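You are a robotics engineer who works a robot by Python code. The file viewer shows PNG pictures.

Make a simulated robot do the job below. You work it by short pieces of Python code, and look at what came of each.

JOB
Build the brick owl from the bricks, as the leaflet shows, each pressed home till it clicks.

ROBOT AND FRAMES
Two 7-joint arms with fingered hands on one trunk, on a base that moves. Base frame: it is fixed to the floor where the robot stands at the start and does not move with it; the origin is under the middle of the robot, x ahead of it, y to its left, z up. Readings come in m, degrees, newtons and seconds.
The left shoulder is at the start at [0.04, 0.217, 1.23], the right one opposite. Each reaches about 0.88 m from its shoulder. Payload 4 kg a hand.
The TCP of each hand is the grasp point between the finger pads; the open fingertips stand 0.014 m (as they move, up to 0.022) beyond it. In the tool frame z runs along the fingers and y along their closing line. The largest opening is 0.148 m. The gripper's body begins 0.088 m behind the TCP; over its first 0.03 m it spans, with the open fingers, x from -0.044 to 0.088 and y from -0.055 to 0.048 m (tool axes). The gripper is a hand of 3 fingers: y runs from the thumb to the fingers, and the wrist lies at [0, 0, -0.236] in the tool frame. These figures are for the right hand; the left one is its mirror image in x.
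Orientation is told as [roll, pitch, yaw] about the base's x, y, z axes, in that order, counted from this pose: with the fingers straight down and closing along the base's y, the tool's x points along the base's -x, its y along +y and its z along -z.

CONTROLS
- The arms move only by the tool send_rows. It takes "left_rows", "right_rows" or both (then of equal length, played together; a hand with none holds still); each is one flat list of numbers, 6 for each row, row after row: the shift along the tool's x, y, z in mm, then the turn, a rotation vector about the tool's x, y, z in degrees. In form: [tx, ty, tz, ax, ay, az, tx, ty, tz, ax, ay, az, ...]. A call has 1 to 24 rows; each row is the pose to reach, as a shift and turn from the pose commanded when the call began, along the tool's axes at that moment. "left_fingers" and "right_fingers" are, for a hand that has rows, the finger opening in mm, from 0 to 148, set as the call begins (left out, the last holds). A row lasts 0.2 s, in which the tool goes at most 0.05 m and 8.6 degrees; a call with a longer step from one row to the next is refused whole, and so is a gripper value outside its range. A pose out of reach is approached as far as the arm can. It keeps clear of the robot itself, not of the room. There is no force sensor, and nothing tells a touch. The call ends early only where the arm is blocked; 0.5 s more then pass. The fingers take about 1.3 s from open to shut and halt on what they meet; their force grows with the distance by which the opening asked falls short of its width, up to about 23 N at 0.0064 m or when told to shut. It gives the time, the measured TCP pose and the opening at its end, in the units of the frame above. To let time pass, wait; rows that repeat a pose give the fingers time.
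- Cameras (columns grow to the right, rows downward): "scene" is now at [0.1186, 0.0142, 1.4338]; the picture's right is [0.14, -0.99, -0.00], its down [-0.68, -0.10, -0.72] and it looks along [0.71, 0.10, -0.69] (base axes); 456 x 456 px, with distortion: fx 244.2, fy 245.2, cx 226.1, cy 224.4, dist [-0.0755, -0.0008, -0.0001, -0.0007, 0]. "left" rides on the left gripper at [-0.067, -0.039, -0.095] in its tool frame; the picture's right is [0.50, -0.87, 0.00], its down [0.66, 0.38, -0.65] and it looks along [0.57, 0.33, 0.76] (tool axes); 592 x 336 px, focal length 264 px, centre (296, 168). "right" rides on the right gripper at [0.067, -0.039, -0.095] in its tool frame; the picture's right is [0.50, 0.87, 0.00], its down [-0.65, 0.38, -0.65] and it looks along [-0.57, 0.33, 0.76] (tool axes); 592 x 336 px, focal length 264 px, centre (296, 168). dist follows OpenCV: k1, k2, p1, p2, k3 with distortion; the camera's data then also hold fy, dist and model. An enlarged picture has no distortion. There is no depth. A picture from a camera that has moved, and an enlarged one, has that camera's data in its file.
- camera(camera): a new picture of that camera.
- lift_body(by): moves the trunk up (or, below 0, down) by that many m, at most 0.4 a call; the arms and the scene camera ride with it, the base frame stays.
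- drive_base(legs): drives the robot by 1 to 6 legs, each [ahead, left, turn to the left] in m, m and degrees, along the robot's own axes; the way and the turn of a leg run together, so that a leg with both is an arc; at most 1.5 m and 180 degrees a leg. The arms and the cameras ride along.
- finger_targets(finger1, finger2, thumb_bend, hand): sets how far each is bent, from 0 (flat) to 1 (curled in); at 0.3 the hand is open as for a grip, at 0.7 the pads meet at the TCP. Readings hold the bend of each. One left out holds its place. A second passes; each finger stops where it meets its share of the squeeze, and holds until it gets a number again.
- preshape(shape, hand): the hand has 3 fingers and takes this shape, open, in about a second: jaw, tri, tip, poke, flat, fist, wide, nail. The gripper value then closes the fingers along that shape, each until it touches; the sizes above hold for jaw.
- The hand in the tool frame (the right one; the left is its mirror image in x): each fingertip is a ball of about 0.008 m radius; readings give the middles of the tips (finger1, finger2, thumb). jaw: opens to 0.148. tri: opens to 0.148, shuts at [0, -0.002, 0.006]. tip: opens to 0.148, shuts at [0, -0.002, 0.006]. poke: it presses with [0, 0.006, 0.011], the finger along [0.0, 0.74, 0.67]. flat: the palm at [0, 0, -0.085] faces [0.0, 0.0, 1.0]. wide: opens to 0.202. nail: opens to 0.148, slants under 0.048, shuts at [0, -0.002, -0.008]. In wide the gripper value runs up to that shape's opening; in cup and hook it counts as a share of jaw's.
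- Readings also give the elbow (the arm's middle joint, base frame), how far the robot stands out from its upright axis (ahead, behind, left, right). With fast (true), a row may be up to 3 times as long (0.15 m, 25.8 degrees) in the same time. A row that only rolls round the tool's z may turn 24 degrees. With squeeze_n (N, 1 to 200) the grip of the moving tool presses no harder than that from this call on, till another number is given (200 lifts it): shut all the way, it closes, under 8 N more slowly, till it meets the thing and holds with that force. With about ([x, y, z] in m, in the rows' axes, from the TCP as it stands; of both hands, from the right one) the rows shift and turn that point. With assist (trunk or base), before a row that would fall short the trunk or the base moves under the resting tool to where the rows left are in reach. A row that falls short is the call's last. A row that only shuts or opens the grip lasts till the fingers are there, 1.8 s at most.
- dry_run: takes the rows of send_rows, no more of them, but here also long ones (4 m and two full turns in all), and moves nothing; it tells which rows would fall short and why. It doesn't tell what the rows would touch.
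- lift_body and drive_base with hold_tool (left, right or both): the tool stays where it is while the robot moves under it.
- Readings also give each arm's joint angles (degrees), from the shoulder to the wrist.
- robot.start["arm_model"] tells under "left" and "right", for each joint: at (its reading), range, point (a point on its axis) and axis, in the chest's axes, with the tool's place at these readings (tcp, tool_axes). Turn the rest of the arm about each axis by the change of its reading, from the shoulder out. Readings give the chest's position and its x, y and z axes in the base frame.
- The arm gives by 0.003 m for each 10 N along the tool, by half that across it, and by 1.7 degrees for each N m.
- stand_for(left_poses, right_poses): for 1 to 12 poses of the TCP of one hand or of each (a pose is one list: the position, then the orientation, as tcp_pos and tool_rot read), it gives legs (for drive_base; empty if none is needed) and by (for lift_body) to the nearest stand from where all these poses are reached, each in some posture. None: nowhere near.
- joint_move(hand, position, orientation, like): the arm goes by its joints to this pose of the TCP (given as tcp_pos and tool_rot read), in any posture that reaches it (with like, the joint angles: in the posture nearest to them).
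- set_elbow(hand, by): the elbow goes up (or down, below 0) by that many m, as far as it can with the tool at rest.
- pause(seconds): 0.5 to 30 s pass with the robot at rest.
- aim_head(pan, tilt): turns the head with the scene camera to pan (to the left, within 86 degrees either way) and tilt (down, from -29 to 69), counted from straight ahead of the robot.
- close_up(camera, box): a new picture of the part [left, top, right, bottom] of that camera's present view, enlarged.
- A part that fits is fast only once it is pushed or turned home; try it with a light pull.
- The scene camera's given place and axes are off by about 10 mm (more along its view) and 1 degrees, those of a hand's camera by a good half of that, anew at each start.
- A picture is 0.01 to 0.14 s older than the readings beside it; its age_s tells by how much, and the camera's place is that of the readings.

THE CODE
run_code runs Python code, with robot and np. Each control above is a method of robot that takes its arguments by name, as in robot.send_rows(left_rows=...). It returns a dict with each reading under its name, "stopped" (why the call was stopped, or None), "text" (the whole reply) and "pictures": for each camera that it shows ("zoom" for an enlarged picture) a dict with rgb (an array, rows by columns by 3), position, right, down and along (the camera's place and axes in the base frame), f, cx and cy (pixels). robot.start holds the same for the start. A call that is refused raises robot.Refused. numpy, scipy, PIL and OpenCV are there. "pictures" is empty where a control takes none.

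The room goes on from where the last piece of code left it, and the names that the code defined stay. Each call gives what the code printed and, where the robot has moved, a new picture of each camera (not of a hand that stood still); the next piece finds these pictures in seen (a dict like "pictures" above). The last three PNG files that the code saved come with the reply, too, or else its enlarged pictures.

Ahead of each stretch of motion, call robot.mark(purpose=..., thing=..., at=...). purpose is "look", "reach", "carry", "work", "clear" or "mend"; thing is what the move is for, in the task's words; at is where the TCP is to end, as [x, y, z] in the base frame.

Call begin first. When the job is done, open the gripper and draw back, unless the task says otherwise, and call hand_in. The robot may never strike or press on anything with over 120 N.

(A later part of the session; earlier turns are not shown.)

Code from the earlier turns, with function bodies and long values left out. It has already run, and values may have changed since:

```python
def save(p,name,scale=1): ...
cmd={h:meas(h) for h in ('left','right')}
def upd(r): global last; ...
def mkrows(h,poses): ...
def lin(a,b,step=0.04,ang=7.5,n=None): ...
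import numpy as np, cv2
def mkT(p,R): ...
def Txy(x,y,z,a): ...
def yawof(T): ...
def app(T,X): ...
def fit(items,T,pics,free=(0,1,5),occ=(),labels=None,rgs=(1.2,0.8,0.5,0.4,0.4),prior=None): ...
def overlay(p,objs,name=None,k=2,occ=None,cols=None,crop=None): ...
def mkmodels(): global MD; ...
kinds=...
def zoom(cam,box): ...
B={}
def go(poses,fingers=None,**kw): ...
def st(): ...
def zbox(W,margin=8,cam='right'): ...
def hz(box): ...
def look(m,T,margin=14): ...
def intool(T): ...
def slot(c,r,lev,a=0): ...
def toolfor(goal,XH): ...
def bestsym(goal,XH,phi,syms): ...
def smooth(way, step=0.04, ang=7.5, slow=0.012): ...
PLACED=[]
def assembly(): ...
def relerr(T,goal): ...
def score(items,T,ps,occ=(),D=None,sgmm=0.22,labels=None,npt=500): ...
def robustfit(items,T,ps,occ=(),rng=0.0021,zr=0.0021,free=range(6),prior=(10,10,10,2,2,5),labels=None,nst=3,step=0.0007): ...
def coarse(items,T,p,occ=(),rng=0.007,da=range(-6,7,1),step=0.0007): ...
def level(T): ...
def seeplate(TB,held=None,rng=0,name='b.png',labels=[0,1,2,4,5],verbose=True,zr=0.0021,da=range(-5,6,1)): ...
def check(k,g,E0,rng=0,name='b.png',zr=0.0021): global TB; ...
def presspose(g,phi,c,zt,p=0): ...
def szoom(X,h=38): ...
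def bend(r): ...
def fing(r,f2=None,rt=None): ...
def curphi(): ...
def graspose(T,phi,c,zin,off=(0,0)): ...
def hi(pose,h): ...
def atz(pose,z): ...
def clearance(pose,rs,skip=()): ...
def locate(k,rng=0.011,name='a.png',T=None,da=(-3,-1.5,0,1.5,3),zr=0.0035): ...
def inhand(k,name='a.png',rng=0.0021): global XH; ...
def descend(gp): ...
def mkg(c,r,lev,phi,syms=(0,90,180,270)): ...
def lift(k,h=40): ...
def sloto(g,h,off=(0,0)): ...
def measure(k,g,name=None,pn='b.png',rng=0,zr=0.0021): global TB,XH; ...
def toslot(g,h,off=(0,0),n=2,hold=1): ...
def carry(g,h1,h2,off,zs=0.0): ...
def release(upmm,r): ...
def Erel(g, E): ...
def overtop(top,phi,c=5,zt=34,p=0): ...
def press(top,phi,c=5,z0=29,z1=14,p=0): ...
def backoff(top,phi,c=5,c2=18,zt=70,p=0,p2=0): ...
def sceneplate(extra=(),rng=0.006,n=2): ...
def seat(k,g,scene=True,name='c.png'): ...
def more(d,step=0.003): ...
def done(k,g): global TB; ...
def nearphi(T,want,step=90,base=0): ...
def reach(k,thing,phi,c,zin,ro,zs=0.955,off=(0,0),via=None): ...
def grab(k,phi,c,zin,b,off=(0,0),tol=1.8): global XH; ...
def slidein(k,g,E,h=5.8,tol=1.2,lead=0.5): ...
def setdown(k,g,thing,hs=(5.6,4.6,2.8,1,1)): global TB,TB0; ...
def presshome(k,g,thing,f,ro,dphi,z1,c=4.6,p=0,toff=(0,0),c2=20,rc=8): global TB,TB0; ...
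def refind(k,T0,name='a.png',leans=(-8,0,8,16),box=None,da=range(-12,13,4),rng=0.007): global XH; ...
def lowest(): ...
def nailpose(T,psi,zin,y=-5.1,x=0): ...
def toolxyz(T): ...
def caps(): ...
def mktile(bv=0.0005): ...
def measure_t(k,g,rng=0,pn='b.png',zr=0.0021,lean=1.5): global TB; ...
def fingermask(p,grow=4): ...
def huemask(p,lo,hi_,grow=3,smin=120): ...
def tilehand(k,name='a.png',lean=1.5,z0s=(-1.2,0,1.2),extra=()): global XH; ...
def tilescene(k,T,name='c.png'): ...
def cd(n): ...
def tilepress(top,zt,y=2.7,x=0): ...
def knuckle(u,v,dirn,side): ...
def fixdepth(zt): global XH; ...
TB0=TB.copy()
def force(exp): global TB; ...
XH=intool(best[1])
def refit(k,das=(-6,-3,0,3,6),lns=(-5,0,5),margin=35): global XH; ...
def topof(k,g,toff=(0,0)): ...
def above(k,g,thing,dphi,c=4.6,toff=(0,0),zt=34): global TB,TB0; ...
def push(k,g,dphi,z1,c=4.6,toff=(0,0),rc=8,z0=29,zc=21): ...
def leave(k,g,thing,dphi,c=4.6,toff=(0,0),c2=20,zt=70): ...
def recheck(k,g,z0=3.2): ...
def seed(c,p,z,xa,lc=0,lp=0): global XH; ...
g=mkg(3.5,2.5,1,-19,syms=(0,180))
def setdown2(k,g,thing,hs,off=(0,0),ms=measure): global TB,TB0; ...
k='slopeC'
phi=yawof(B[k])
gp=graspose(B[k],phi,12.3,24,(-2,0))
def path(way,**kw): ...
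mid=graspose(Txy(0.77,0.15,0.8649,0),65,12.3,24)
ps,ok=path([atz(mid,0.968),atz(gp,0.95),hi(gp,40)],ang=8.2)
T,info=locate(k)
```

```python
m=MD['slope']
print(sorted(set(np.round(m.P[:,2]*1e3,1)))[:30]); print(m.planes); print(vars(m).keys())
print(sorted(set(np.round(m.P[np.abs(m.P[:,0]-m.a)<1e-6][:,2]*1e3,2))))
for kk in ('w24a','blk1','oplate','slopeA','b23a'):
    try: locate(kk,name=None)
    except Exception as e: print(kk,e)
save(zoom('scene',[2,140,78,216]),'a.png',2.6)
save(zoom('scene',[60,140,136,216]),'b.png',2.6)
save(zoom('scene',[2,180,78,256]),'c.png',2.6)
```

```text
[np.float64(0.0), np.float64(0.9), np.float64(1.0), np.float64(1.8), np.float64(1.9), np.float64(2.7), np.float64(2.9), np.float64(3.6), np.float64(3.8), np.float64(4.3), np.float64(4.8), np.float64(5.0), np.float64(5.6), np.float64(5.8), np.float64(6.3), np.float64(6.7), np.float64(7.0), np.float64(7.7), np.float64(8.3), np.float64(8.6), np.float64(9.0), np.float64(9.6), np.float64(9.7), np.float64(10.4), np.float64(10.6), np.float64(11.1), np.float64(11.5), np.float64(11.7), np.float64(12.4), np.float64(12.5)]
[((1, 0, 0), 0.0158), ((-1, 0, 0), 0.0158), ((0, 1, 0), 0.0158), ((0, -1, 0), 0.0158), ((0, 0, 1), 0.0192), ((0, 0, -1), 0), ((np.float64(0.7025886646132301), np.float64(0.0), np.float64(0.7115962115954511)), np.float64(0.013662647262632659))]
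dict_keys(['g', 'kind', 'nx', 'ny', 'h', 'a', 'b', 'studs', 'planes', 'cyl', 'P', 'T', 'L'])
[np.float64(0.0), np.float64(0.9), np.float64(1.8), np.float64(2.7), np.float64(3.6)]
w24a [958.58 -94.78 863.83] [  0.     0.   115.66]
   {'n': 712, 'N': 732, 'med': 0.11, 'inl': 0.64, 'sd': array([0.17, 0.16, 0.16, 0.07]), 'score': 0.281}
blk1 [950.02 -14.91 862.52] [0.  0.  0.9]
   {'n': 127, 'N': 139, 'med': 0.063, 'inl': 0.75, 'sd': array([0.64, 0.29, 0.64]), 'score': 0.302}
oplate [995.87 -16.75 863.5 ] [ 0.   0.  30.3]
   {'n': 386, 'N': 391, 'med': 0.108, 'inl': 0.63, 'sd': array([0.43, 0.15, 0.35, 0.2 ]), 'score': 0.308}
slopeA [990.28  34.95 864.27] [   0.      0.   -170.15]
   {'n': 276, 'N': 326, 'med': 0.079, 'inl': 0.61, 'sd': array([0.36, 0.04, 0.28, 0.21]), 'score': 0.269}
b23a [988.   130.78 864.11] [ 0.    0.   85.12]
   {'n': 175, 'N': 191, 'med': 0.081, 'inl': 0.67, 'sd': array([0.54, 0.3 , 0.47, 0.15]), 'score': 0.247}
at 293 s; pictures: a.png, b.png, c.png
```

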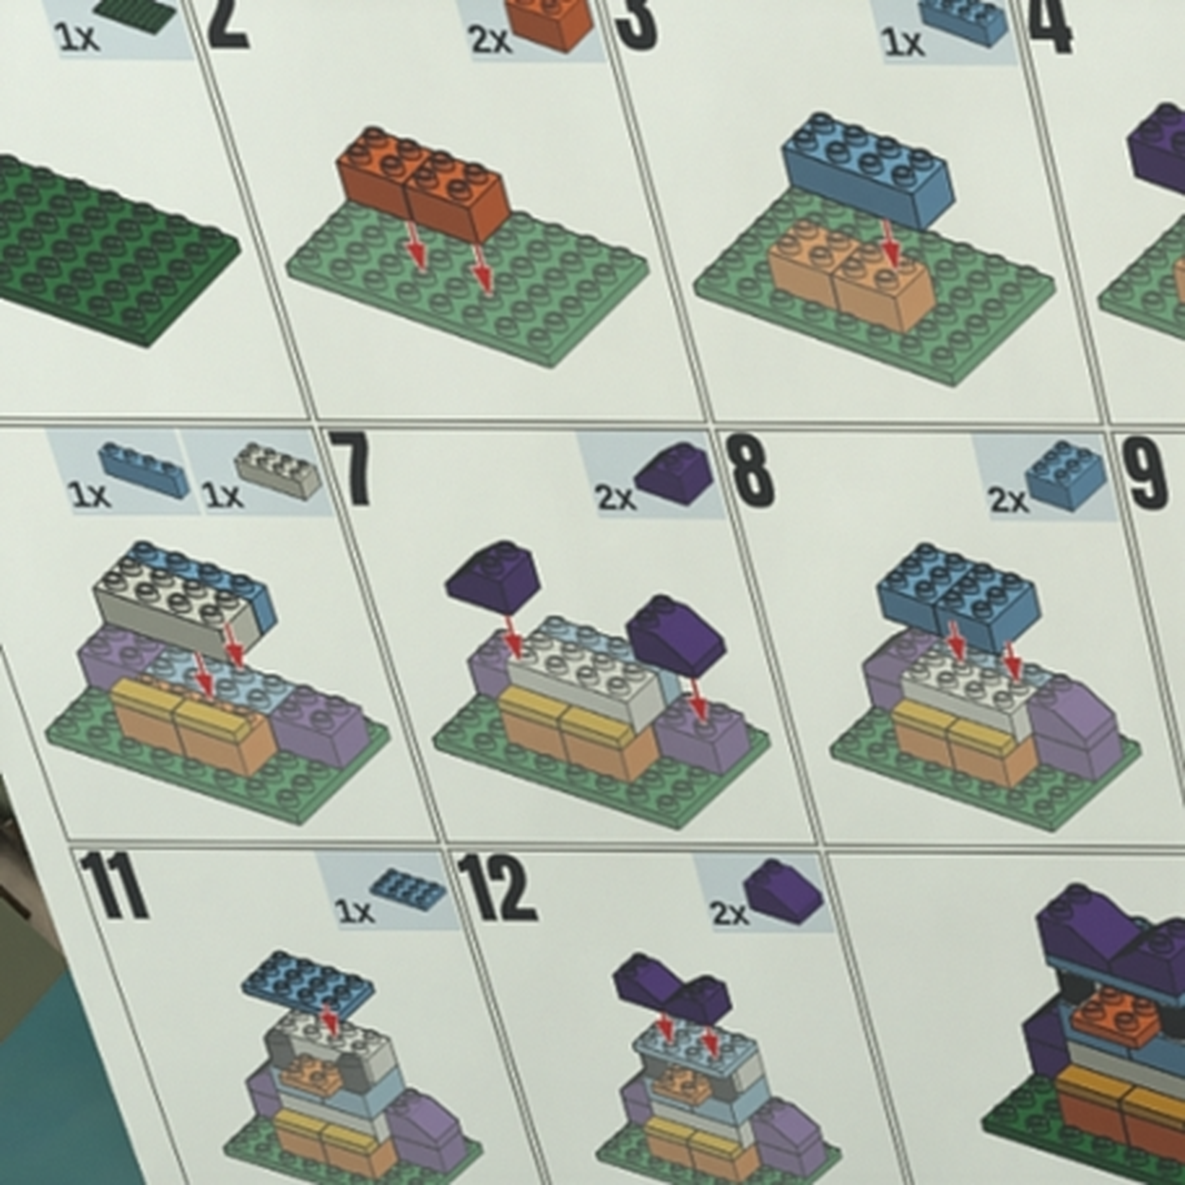

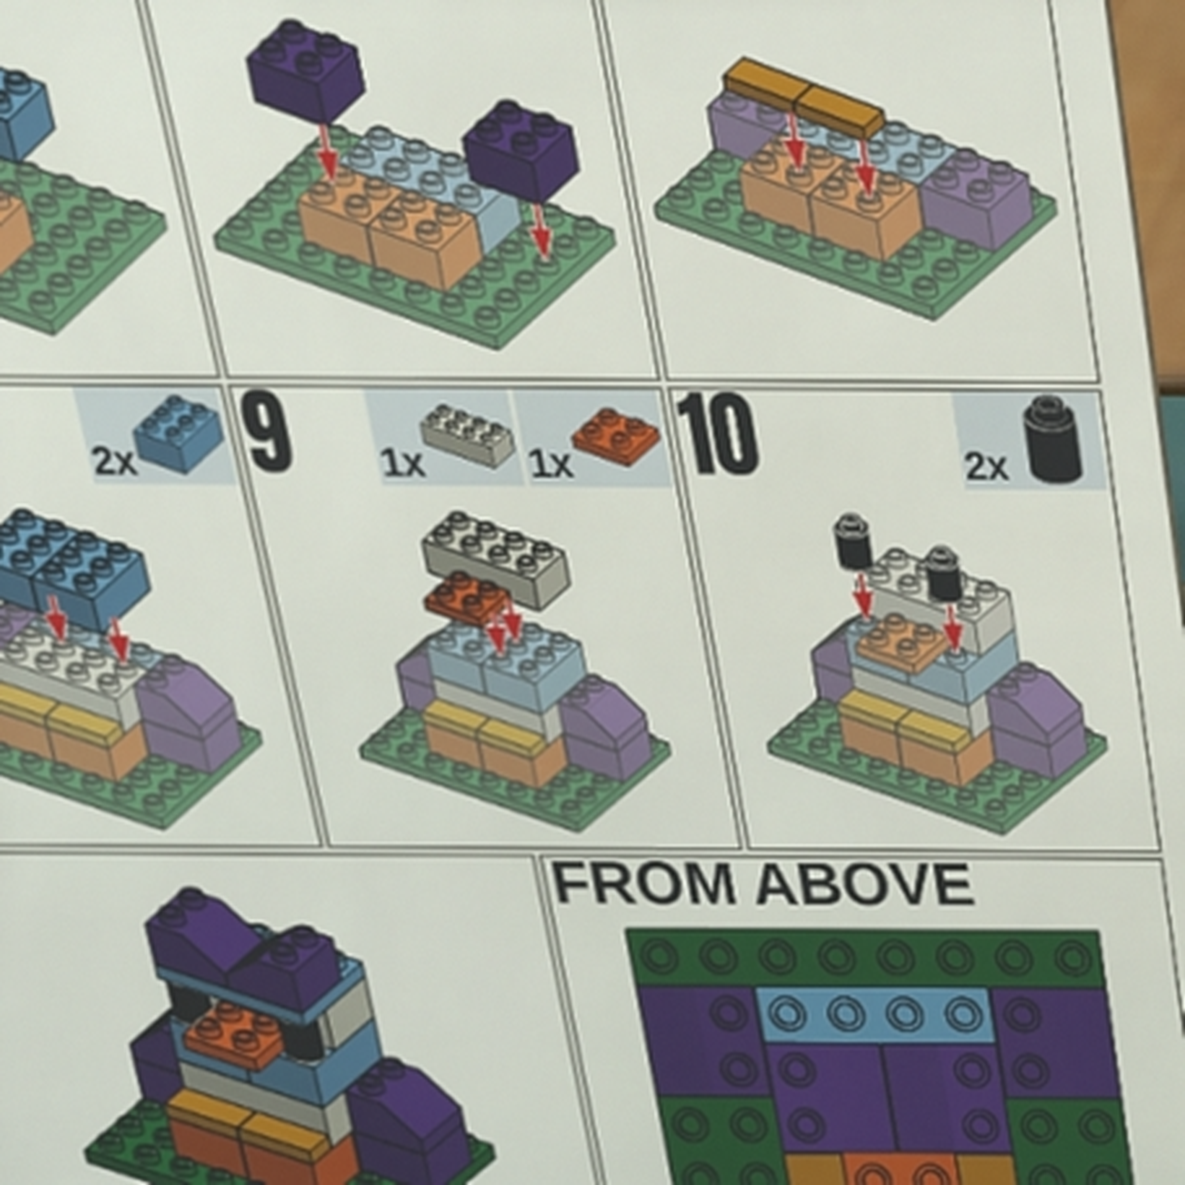

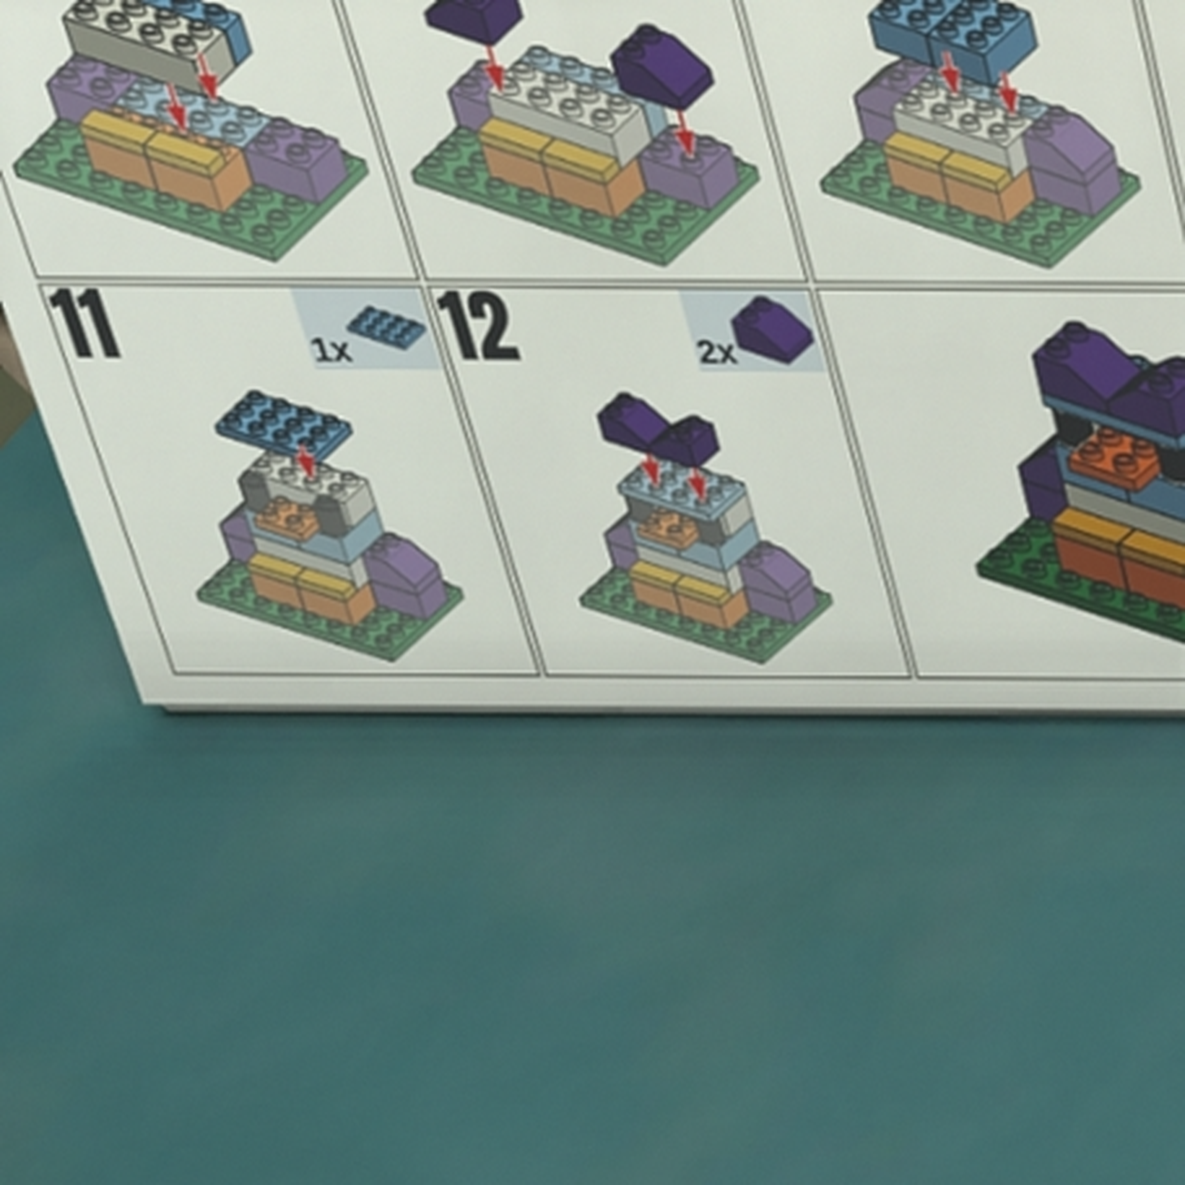

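```python
import copy
SL0=MD['slope']
def mkslope(lip):
    m=copy.copy(SL0); P=SL0.P.copy(); Tn=SL0.T.copy(); a=m.a; h=m.h; l0=0.0036
    for i,(x,y,z) in enumerate(SL0.P):
        if x>1e-6 and z>1e-6:
            zt0=h-(h-l0)*x/a; zt=h-(h-lip)*x/a
            P[i,2]=z*zt/zt0
            if abs(Tn[i,0])>0.1 and abs(Tn[i,2])>0.1:
                t=np.array([a,0,-(h-lip)]); Tn[i]=t/np.linalg.norm(t)
    m.P=P; m.T=Tn
    n=np.array([h-lip,0,a]); n/=np.linalg.norm(n)
    m.planes=list(SL0.planes[:-1])+[(tuple(n),n[2]*h)]
    return m
p=look(SL0,B[k],14)
for lip in (0.0056,0.006,0.0064,0.0068,0.0072):
    m=mkslope(lip)
    T_,info=fit(m,B[k],[p],free=(0,1,2,5),rgs=(0.6,0.4,0.3,0.3))
    print(lip,score([(m,np.eye(4))],T_,[p],sgmm=0.12)[0],info['med'],info['inl'],T_[:3,3])
MD['slope']=mkslope(0.0064)
T,info=locate(k,rng=0)
```

```text
0.0056 0.27281365964156856 0.06 0.78 [0.8512 0.0181 0.8634]
0.006 0.27687449678473547 0.054 0.72 [0.8512 0.0181 0.8634]
0.0064 0.28666957915301994 0.064 0.81 [0.8513 0.0181 0.8632]
0.0068 0.2897630679711988 0.045 0.84 [0.8513 0.0181 0.8633]
0.0072 0.2816590945076671 0.055 0.81 [0.8512 0.0181 0.8633]
slopeC [851.33  18.03 863.16] [  0.     0.   148.72]
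   {'n': 307, 'N': 308, 'med': 0.077, 'inl': 0.83, 'sd': array([0.09, 0.06, 0.23, 0.15]), 'score': 0.257}
at 293 s; pictures: a.png
```

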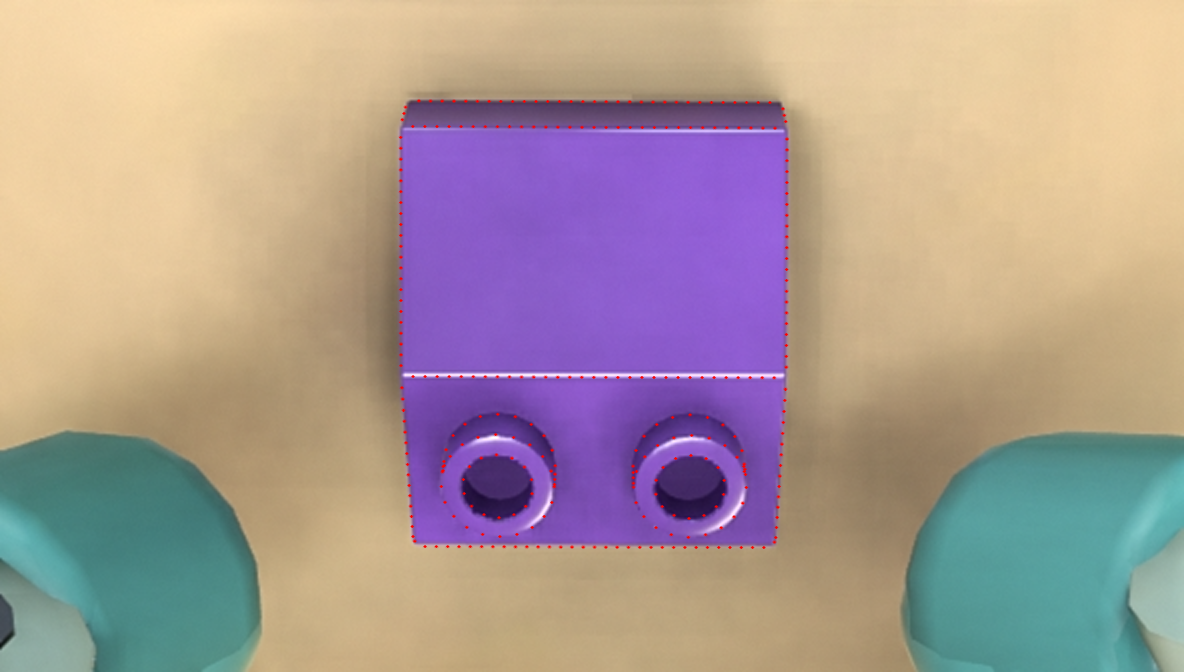

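```python
def grab2(k,phi,c,zin,b1,bt,off=(0,0),tol=1.8):
    global XH
    gp=graspose(B[k],phi,c,zin,off)
    descend(gp); st()
    T,info=locate(k,rng=0,name=None); XH=intool(T)
    g2=graspose(T,phi,c,zin,off); e=(g2[0]-gp[0])*1e3
    if np.abs(e).max()>tol:
        print('correct',e); go([g2,g2]); T,info=locate(k,rng=0,name=None); XH=intool(T)
    upd(robot.finger_targets(finger1=b1,thumb_bend=bt,hand='right')); st()
    T,info=inhand(k,name='b.png')
    if info['inl']<0.55:
        refit(k,das=(-8,-4,0,4,8),lns=(-8,0,8)); T,info=inhand(k,name='b.png')
    print(lowest())
    return T,info
phi=yawof(B[k])
T,info=grab2(k,phi,12.3,24,0.655,0.619,off=(-2,0))
```

```text
tcp [864.    8.8 889.7] err [ 0.5 -1.8  2.5] roterr [-0.05  0.09 -0.32] rot [-0.1, 0.0, -61.6] w 0.0435 bend [0.56, 0.0, 0.56]
 tips r [ 33.6 113.9  33.8] z [  5.3 -14.2   6. ] q [97.5, 47.1, -122.7, 83.7, -102.1, 75.1, -166.7] t 293.8
slopeC [851.68  17.52 862.98] [  0.     0.   148.83]
   {'n': 303, 'N': 307, 'med': 0.074, 'inl': 0.83, 'sd': array([0.09, 0.06, 0.17, 0.15]), 'score': 0.252}
  in hand: c 13.73 p -0.25 z 24.18 | lean c 0.00 p 0.00 | x-axis -0.11
tcp [862.1  10.1 889.8] err [-1.4 -0.5  2.6] roterr [-0.05  0.09 -0.32] rot [-0.1, 0.0, -61.6] w 0.0275 bend [0.61, 0.0, 0.61]
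 tips r [ 22.8 113.9  24. ] z [  9.4 -14.2   5.2] q [97.5, 47.2, -122.7, 83.8, -102.1, 75.1, -166.7] t 294.8
slopeC {'n': 244, 'N': 249, 'med': 0.073, 'inl': 0.82, 'sd': array([0.15, 0.14, 0.18, 0.53, 0.46, 0.39])}
  in hand: c 10.85 p -0.98 z 23.99 | lean c -1.12 p 2.45 | x-axis 5.05
[np.float64(1.0), np.float64(3.0)]
at 295 s; pictures: scene, right, b.png
```

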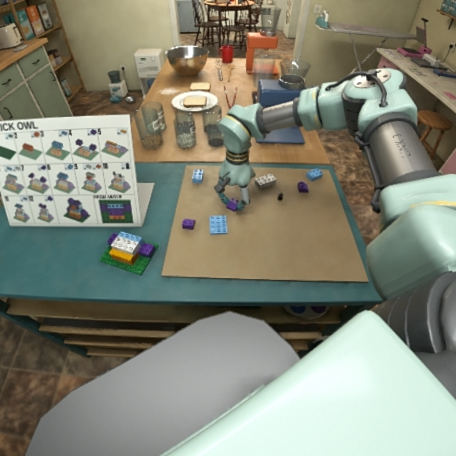

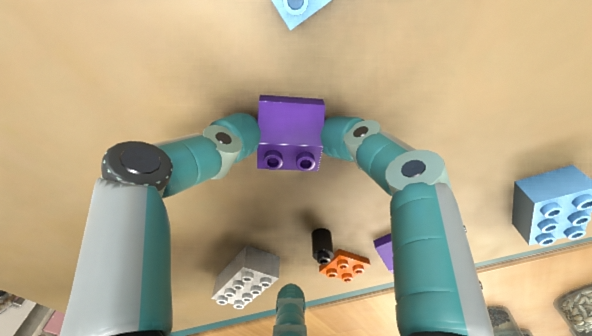

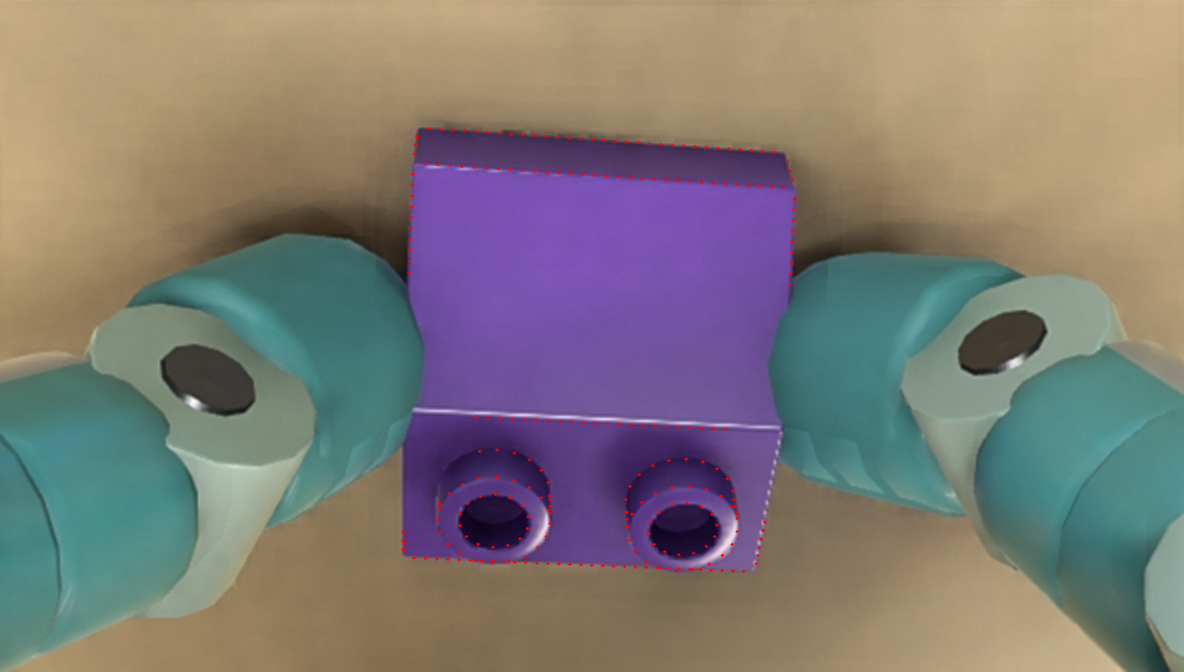

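```python
g=(0.5,3.5,1,180)
robot.mark(purpose='carry',thing='purple slope',at=[float(v) for v in toolfor(slot(*g),XH)[0]])
T,info=lift(k)
if info['inl']<0.55: refit(k,das=(-8,-4,0,4,8),lns=(-8,0,8))
print(lowest())
assert abs(np.degrees(np.arccos(-XH[2,2])))<12
def carry2(g,h1,h2,off,zs,via=()):
    a=cmd['right']; b=toolfor(sloto(g,h1,off),XH); c=toolfor(sloto(g,h2,off),XH)
    z=max(a[0][2],b[0][2],zs)
    d=b[0]-a[0]; d[2]=0; L=np.linalg.norm(d); u=min(0.5,0.08/L)
    m=lin(a,b,n=100)[int(u*100)]
    ps,ok=path(([atz(m,z)] if z>a[0][2]+0.003 else [])+list(via)+[atz(b,z),c])
    assert ok
    go(ps+[ps[-1]]*2); st()
carry2(g,42,14,(-5,0),0.955)
T,E=measure(k,g,rng=0.008,name='a.png')
```

```text
tcp [862.7   9.2 928.2] err [-0.8 -1.4  1. ] roterr [-0.05  0.09 -0.32] rot [-0.1, 0.0, -61.6] w 0.0275 bend [0.61, 0.0, 0.61]
 tips r [ 23.2 113.9  22.4] z [  9.  -14.2   5.6] q [102.5, 48.1, -122.9, 85.7, -101.8, 79.6, -168.2] t 296.2
slopeC {'n': 253, 'N': 258, 'med': 0.072, 'inl': 0.76, 'sd': array([0.12, 0.11, 0.18, 0.41, 0.41, 0.32])}
  in hand: c 10.27 p -0.52 z 24.23 | lean c -1.19 p 4.89 | x-axis 5.13
[np.float64(2.8), np.float64(1.7)]
tcp [726.5 336.9 919.7] err [-0.4 -1.3  0.9] roterr [-0.2   0.1   0.26] rot [4.9, 1.2, -134.0] w 0.0275 bend [0.61, 0.0, 0.61]
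 tips r [ 23.2 113.9  22.4] z [  9.  -14.2   5.6] q [94.0, 1.8, -113.5, 64.1, -105.8, 87.2, -70.9] t 300.1
slopeC {'n': 245, 'N': 259, 'med': 0.07, 'inl': 0.81, 'sd': array([0.09, 0.14, 0.18, 0.47, 0.39, 0.3 ])}
  in hand: c 10.61 p -0.34 z 23.66 | lean c -1.47 p 4.92 | x-axis 5.22
plate [696.51 303.21 855.96] [  -0.02    0.33 -109.8 ]
   {'n': 3329, 'N': 3385, 'med': 0.089, 'inl': 0.74, 'sd': array([0.02, 0.03, 0.03, 0.03, 0.03, 0.02]), 'score': 0.315}
  brick vs slot (plate axes): mm [-5.69  1.45 13.76] deg [-0.04 -0.05  0.32]
at 300 s; pictures: scene, right, a.png, b.png
```

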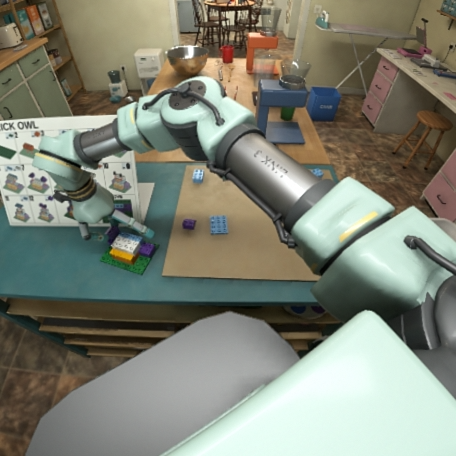

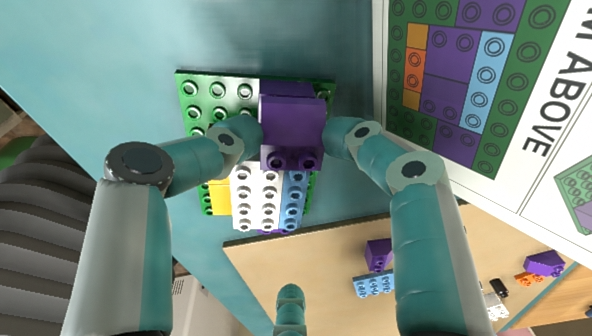

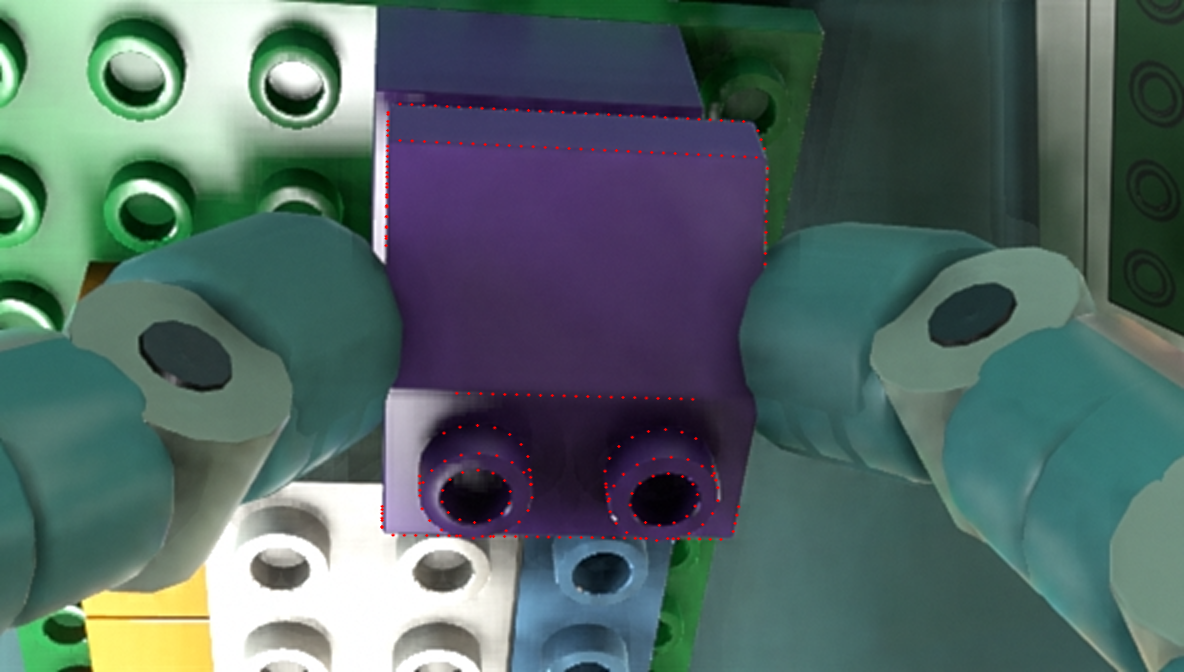

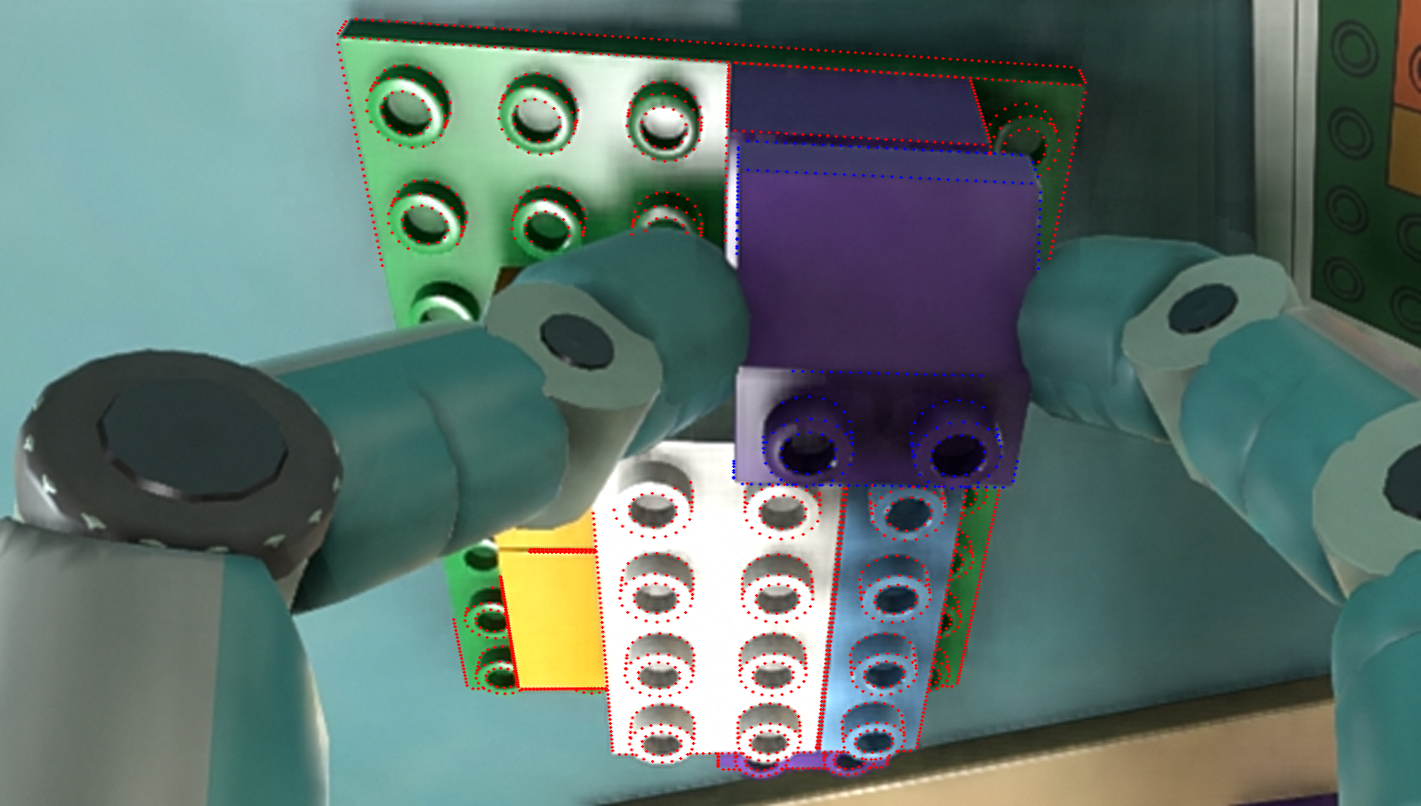

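```python
E=slidein(k,g,E,h=5.8,tol=0.8,lead=0.3)
assert np.abs(E[:2,3]).max()<0.0008
E,f=setdown2(k,g,'purple slope',(5.0,4.0,2.8,1.6,1.6,1.6))
```

```text
slopeC {'n': 245, 'N': 256, 'med': 0.077, 'inl': 0.78, 'sd': array([0.1 , 0.15, 0.18, 0.49, 0.44, 0.33])}
  in hand: c 10.88 p -0.41 z 23.64 | lean c -2.75 p 5.08 | x-axis 5.21
plate [697.18 303.18 856.01] [   0.02    0.43 -109.65]
   {'n': 3536, 'N': 3601, 'med': 0.094, 'inl': 0.71, 'sd': array([0.02, 0.03, 0.03, 0.03, 0.03, 0.02]), 'score': 0.305}
  brick vs slot (plate axes): mm [ 0.2  -0.88  5.66] deg [-0.3   1.17 -0.03]
slopeC {'n': 248, 'N': 256, 'med': 0.076, 'inl': 0.78, 'sd': array([0.11, 0.14, 0.18, 0.47, 0.46, 0.36])}
  in hand: c 10.81 p -0.44 z 23.53 | lean c -2.12 p 5.09 | x-axis 5.18
plate [697.37 303.15 856.14] [   0.03    0.41 -109.63]
   {'n': 3475, 'N': 3542, 'med': 0.092, 'inl': 0.71, 'sd': array([0.02, 0.03, 0.03, 0.03, 0.03, 0.02]), 'score': 0.305}
  brick vs slot (plate axes): mm [ 0.04 -0.02  5.79] deg [ 0.03 -0.62 -0.04]
tcp [723.5 333.  909.2] err [-0.8 -0.5  2.3] roterr [-0.19 -0.05  0.1 ] rot [5.5, 1.0, -134.4] w 0.0274 bend [0.61, 0.0, 0.61]
 tips r [ 23.2 113.9  22.4] z [  9.  -14.2   5.6] q [93.2, 1.9, -114.0, 65.1, -106.6, 86.6, -69.0] t 303.1
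slopeC {'n': 247, 'N': 257, 'med': 0.07, 'inl': 0.76, 'sd': array([0.12, 0.15, 0.18, 0.47, 0.51, 0.38])}
  in hand: c 10.50 p -0.02 z 23.45 | lean c -2.84 p 4.65 | x-axis 5.19
plate [697.42 302.64 854.89] [  -0.13    0.26 -109.72]
   {'n': 3693, 'N': 3762, 'med': 0.093, 'inl': 0.7, 'sd': array([0.02, 0.03, 0.03, 0.03, 0.02, 0.02]), 'score': 0.304}
  brick vs slot (plate axes): mm [-0.17  0.07  3.15] deg [0.54 0.91 0.14]
force ~ 4.2
at 303 s; pictures: scene, right, b.png
```

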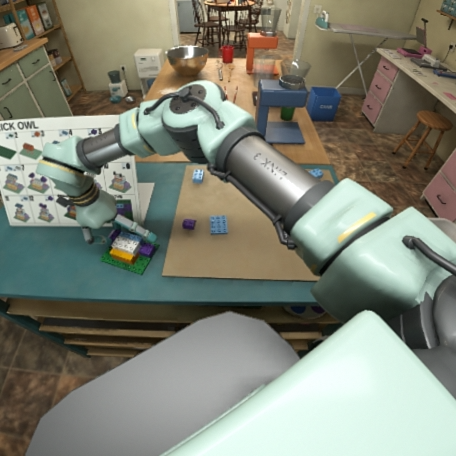

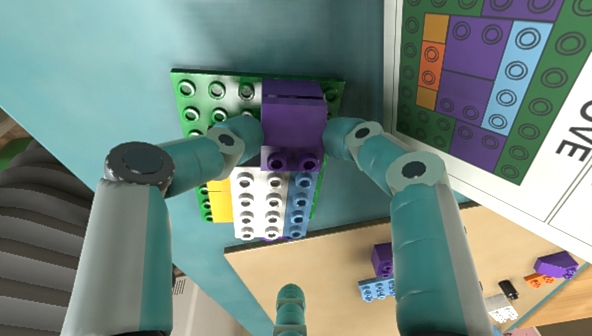

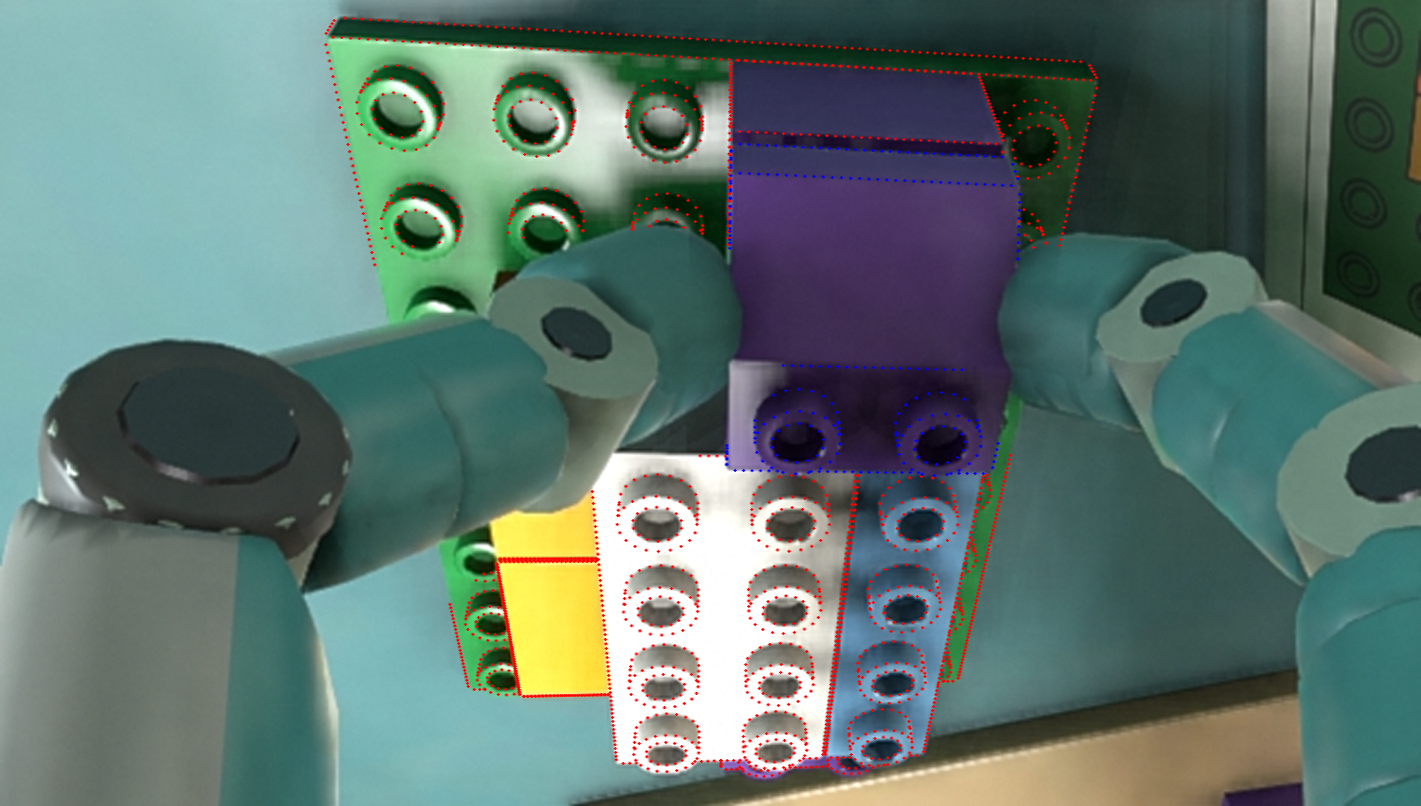

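```python
release(f*0.3,33)
TB=level(TB0)
E=above(k,g,'purple slope',180,toff=(4.5,0)); st()
E=recheck(k,g,3.3)
assert np.abs(E[:2,3]).max()<0.0008 and E[2,3]<0.0045
push(k,g,180,10.5,toff=(4.5,0),zc=22.3)
print(leave(k,g,'purple slope',180,toff=(4.5,0),c2=14))
```

```text
plate [696.22 304.34 856.11] [   0.04    0.38 -109.3 ]
   {'n': 4376, 'N': 4443, 'med': 0.086, 'inl': 0.77, 'sd': array([0.02, 0.02, 0.03, 0.02, 0.02, 0.01]), 'score': 0.317}
slopeC {'n': 292, 'N': 308, 'med': 0.077, 'inl': 0.74, 'sd': array([0.18, 0.13, 0.23, 0.47, 0.65, 0.42]), 'score': 0.246}
  brick vs slot: mm [-0.4  0.   2.2] deg [-0.54 -0.17 -0.  ]
tcp [725.4 333.  936.1] err [-0.1 -1.4  1.8] roterr [-0.28  0.02 -0.17] rot [0.2, -0.2, -139.8] w 0.044 bend [0.56, 0.0, 0.56]
 tips r [ 34.2 113.9  33.9] z [  5.9 -14.2   5.9] q [94.5, 4.6, -110.6, 64.8, -102.8, 87.8, -68.6] t 305.8
{'n': 298, 'N': 308, 'med': 0.073, 'inl': 0.78, 'sd': array([0.17, 0.12, 0.23, 0.45, 0.61, 0.4 ])}
  brick vs slot: mm [-0.55  0.01  2.63] deg [-0.54 -0.31 -0.01]
tcp [723.7 334.7 922.5] err [-0.5 -1.1 11.7] roterr [ 0.32 -0.52 -0.  ] rot [0.1, 0.6, -139.3] w 0.0 bend [0.7, 0.0, 0.71]
 tips r [  7.4 113.9   7. ] z [  5.  -14.2   5.6] q [92.9, 4.2, -110.7, 63.8, -103.4, 86.2, -68.6] t 308.7
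plate [695.77 302.9  845.43] [  -0.1    -0.16 -109.37]
   {'n': 2680, 'N': 2706, 'med': 0.085, 'inl': 0.79, 'sd': array([0.02, 0.03, 0.04, 0.03, 0.04, 0.02]), 'score': 0.313}
  in hand: c 7.64 p 0.16 z 40.54 | lean c 0.16 p 0.10 | x-axis 0.07
force 35.6
plate [698.03 303.64 855.96] [  -0.02    0.12 -109.38]
   {'n': 3328, 'N': 3493, 'med': 0.082, 'inl': 0.71, 'sd': array([0.02, 0.02, 0.05, 0.03, 0.03, 0.02]), 'score': 0.309}
slopeC {'n': 272, 'N': 277, 'med': 0.068, 'inl': 0.81, 'sd': array([0.19, 0.17, 0.33, 0.5 , 0.65, 0.39]), 'score': 0.29}
  brick vs slot: mm [-0.62 -0.22  0.  ] deg [-0.53  1.51  0.11]
scene plate 0.134 0.53 [-0.0053  0.0017  0.017 ]
  seat hand z 0.82 corners [0.92 1.02 0.61 0.71] n 304 med 0.074
  seat scene z 0.26 corners [-0.01 -0.    0.53  0.53] n 554 med 0.136
  seat both z 0.17 corners [0.   0.07 0.28 0.35] n 863 med 0.13
(np.float64(0.1744237957815864), array([0.002 , 0.066 , 0.2828, 0.3468]))
at 310 s; pictures: scene, right, a.png, b.png, c.png
```

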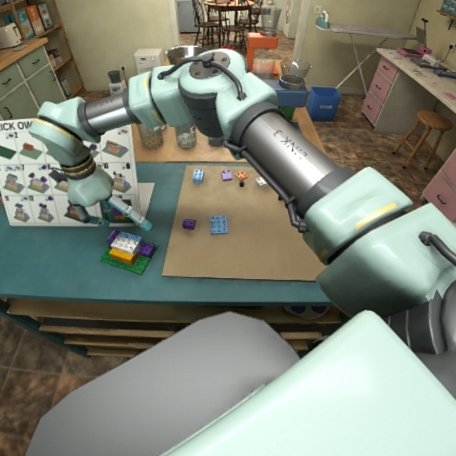

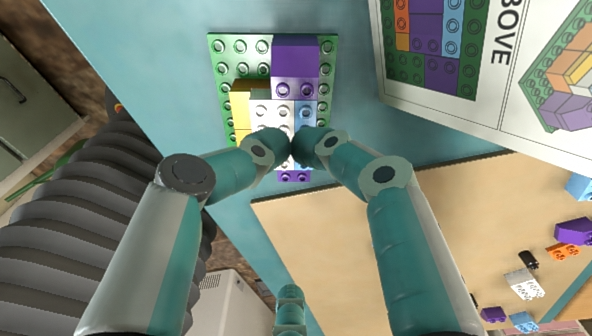

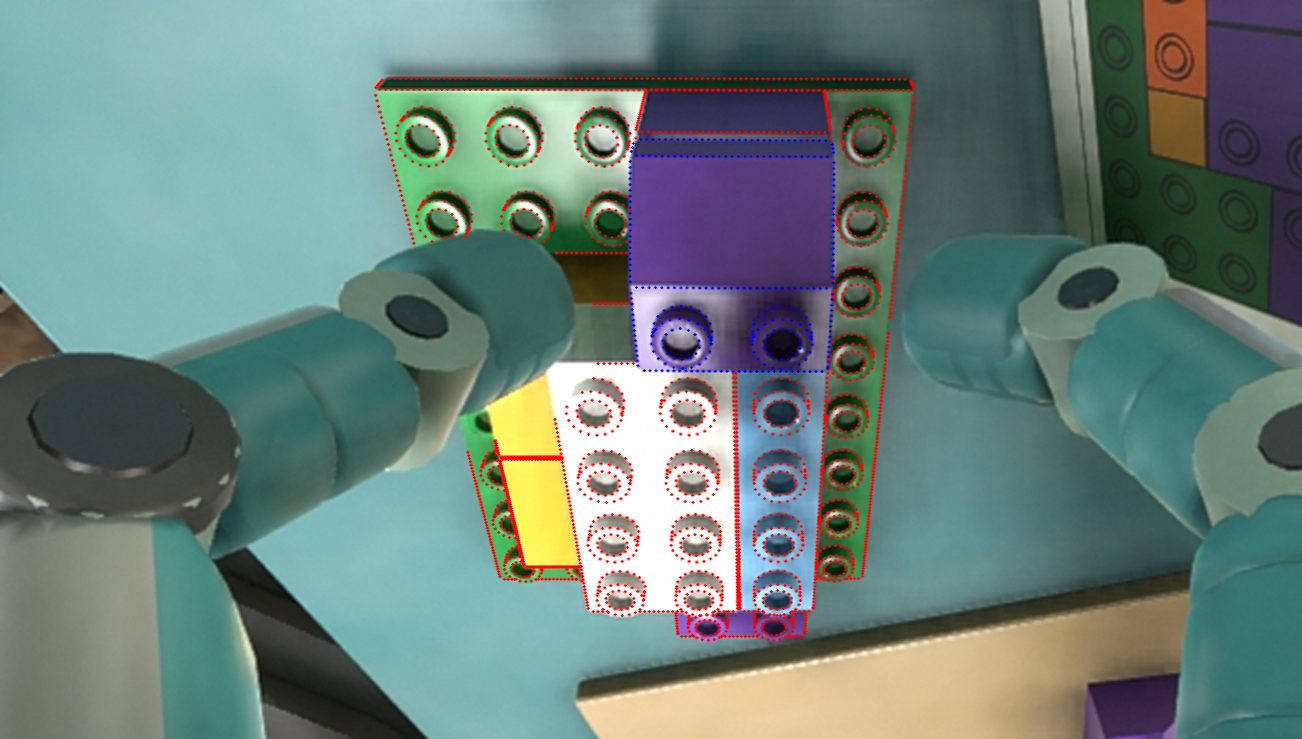

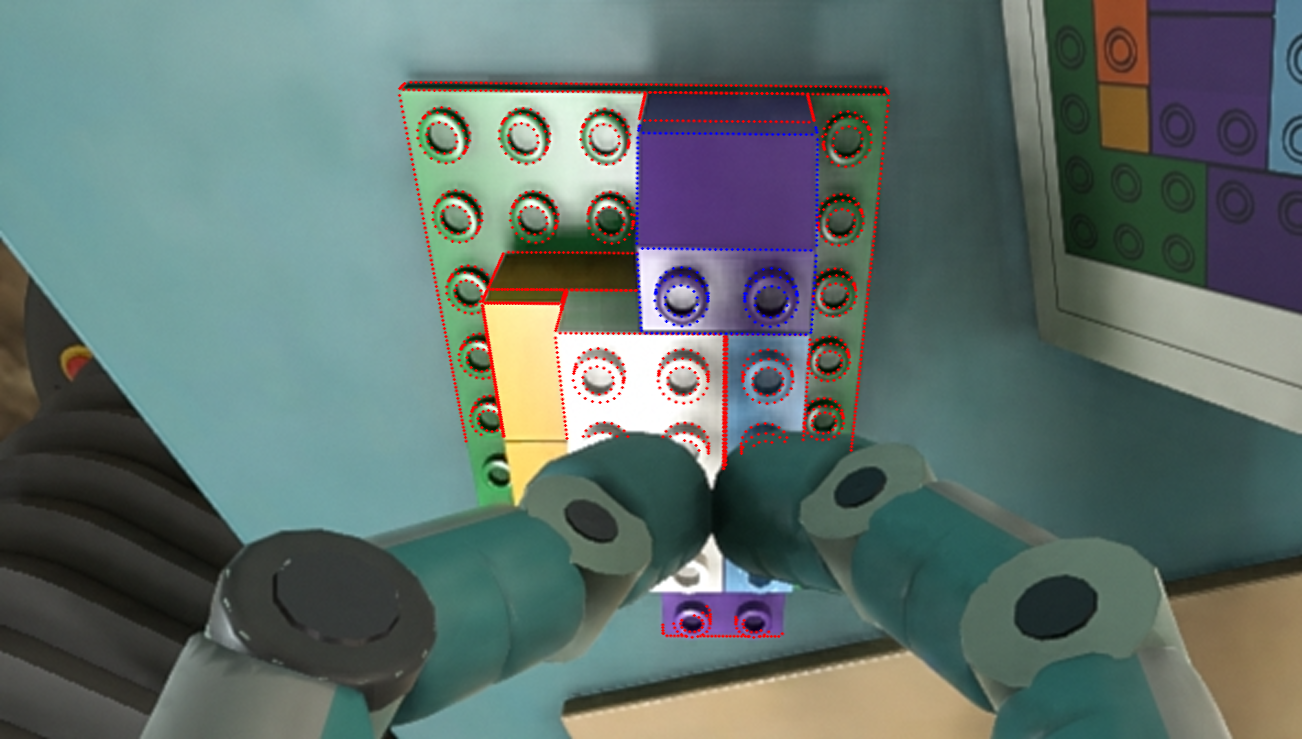

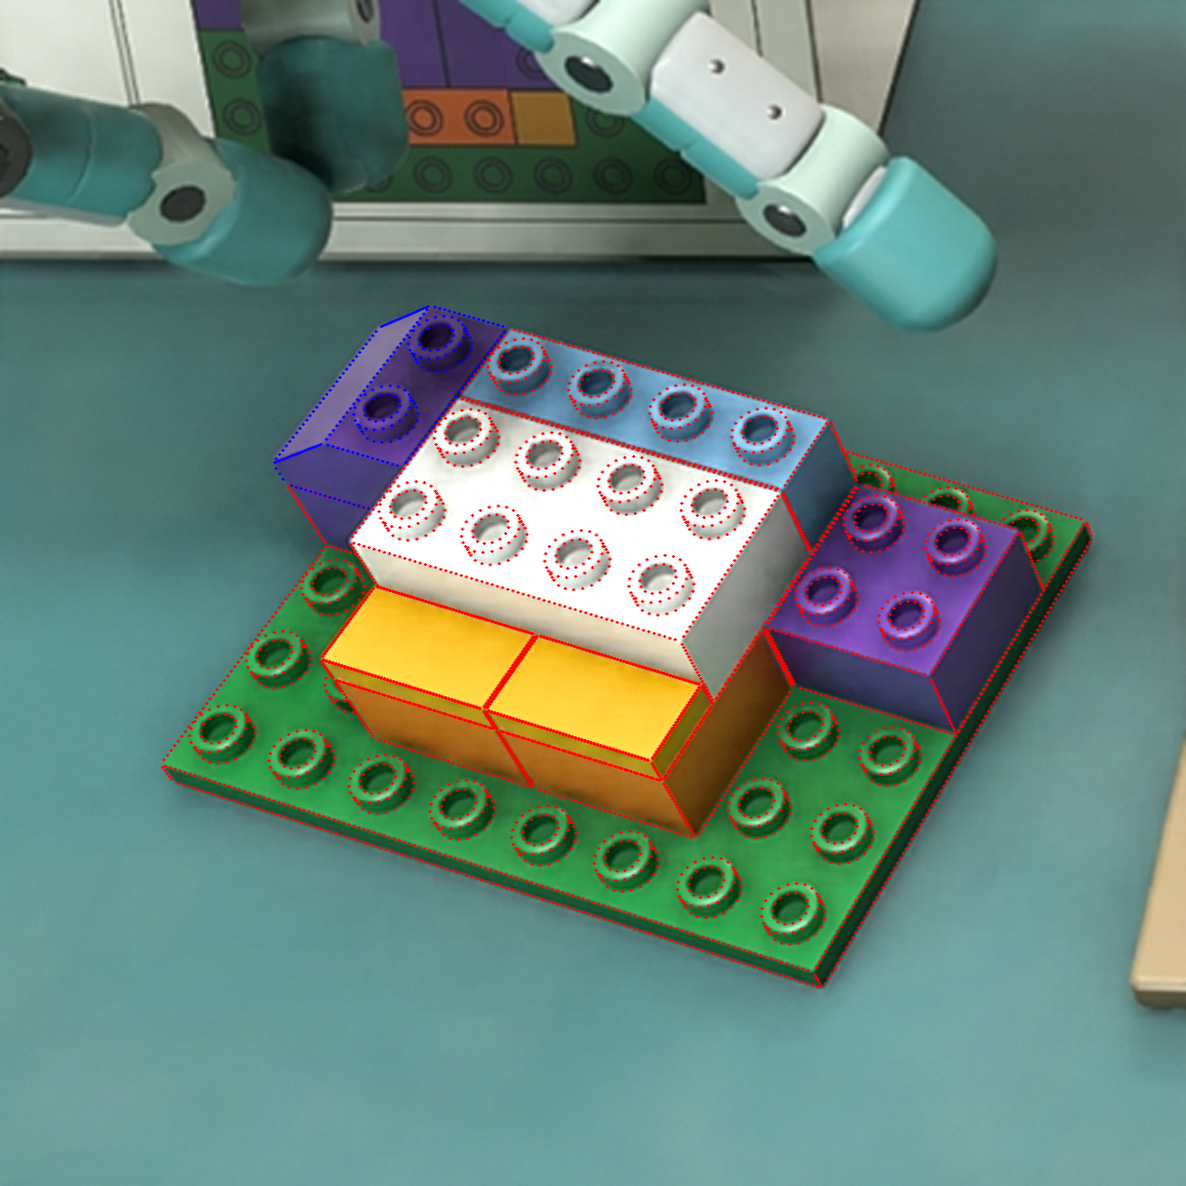

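```python
W=app(slot(*g),[[0.0158,y,z] for y in (-0.018,0.018) for z in (-0.008,0.008)])
p=hz(zbox(W,4)); save(p,'a.png',2.4)
overlay(p,[(MD['slope'],slot(*g))],'b.png',k=2.4)
q=szoom(app(slot(*g),[0,0.01,0]),14); save(q,'c.png',2)
```

```text
at 310 s; pictures: a.png, b.png, c.png
```

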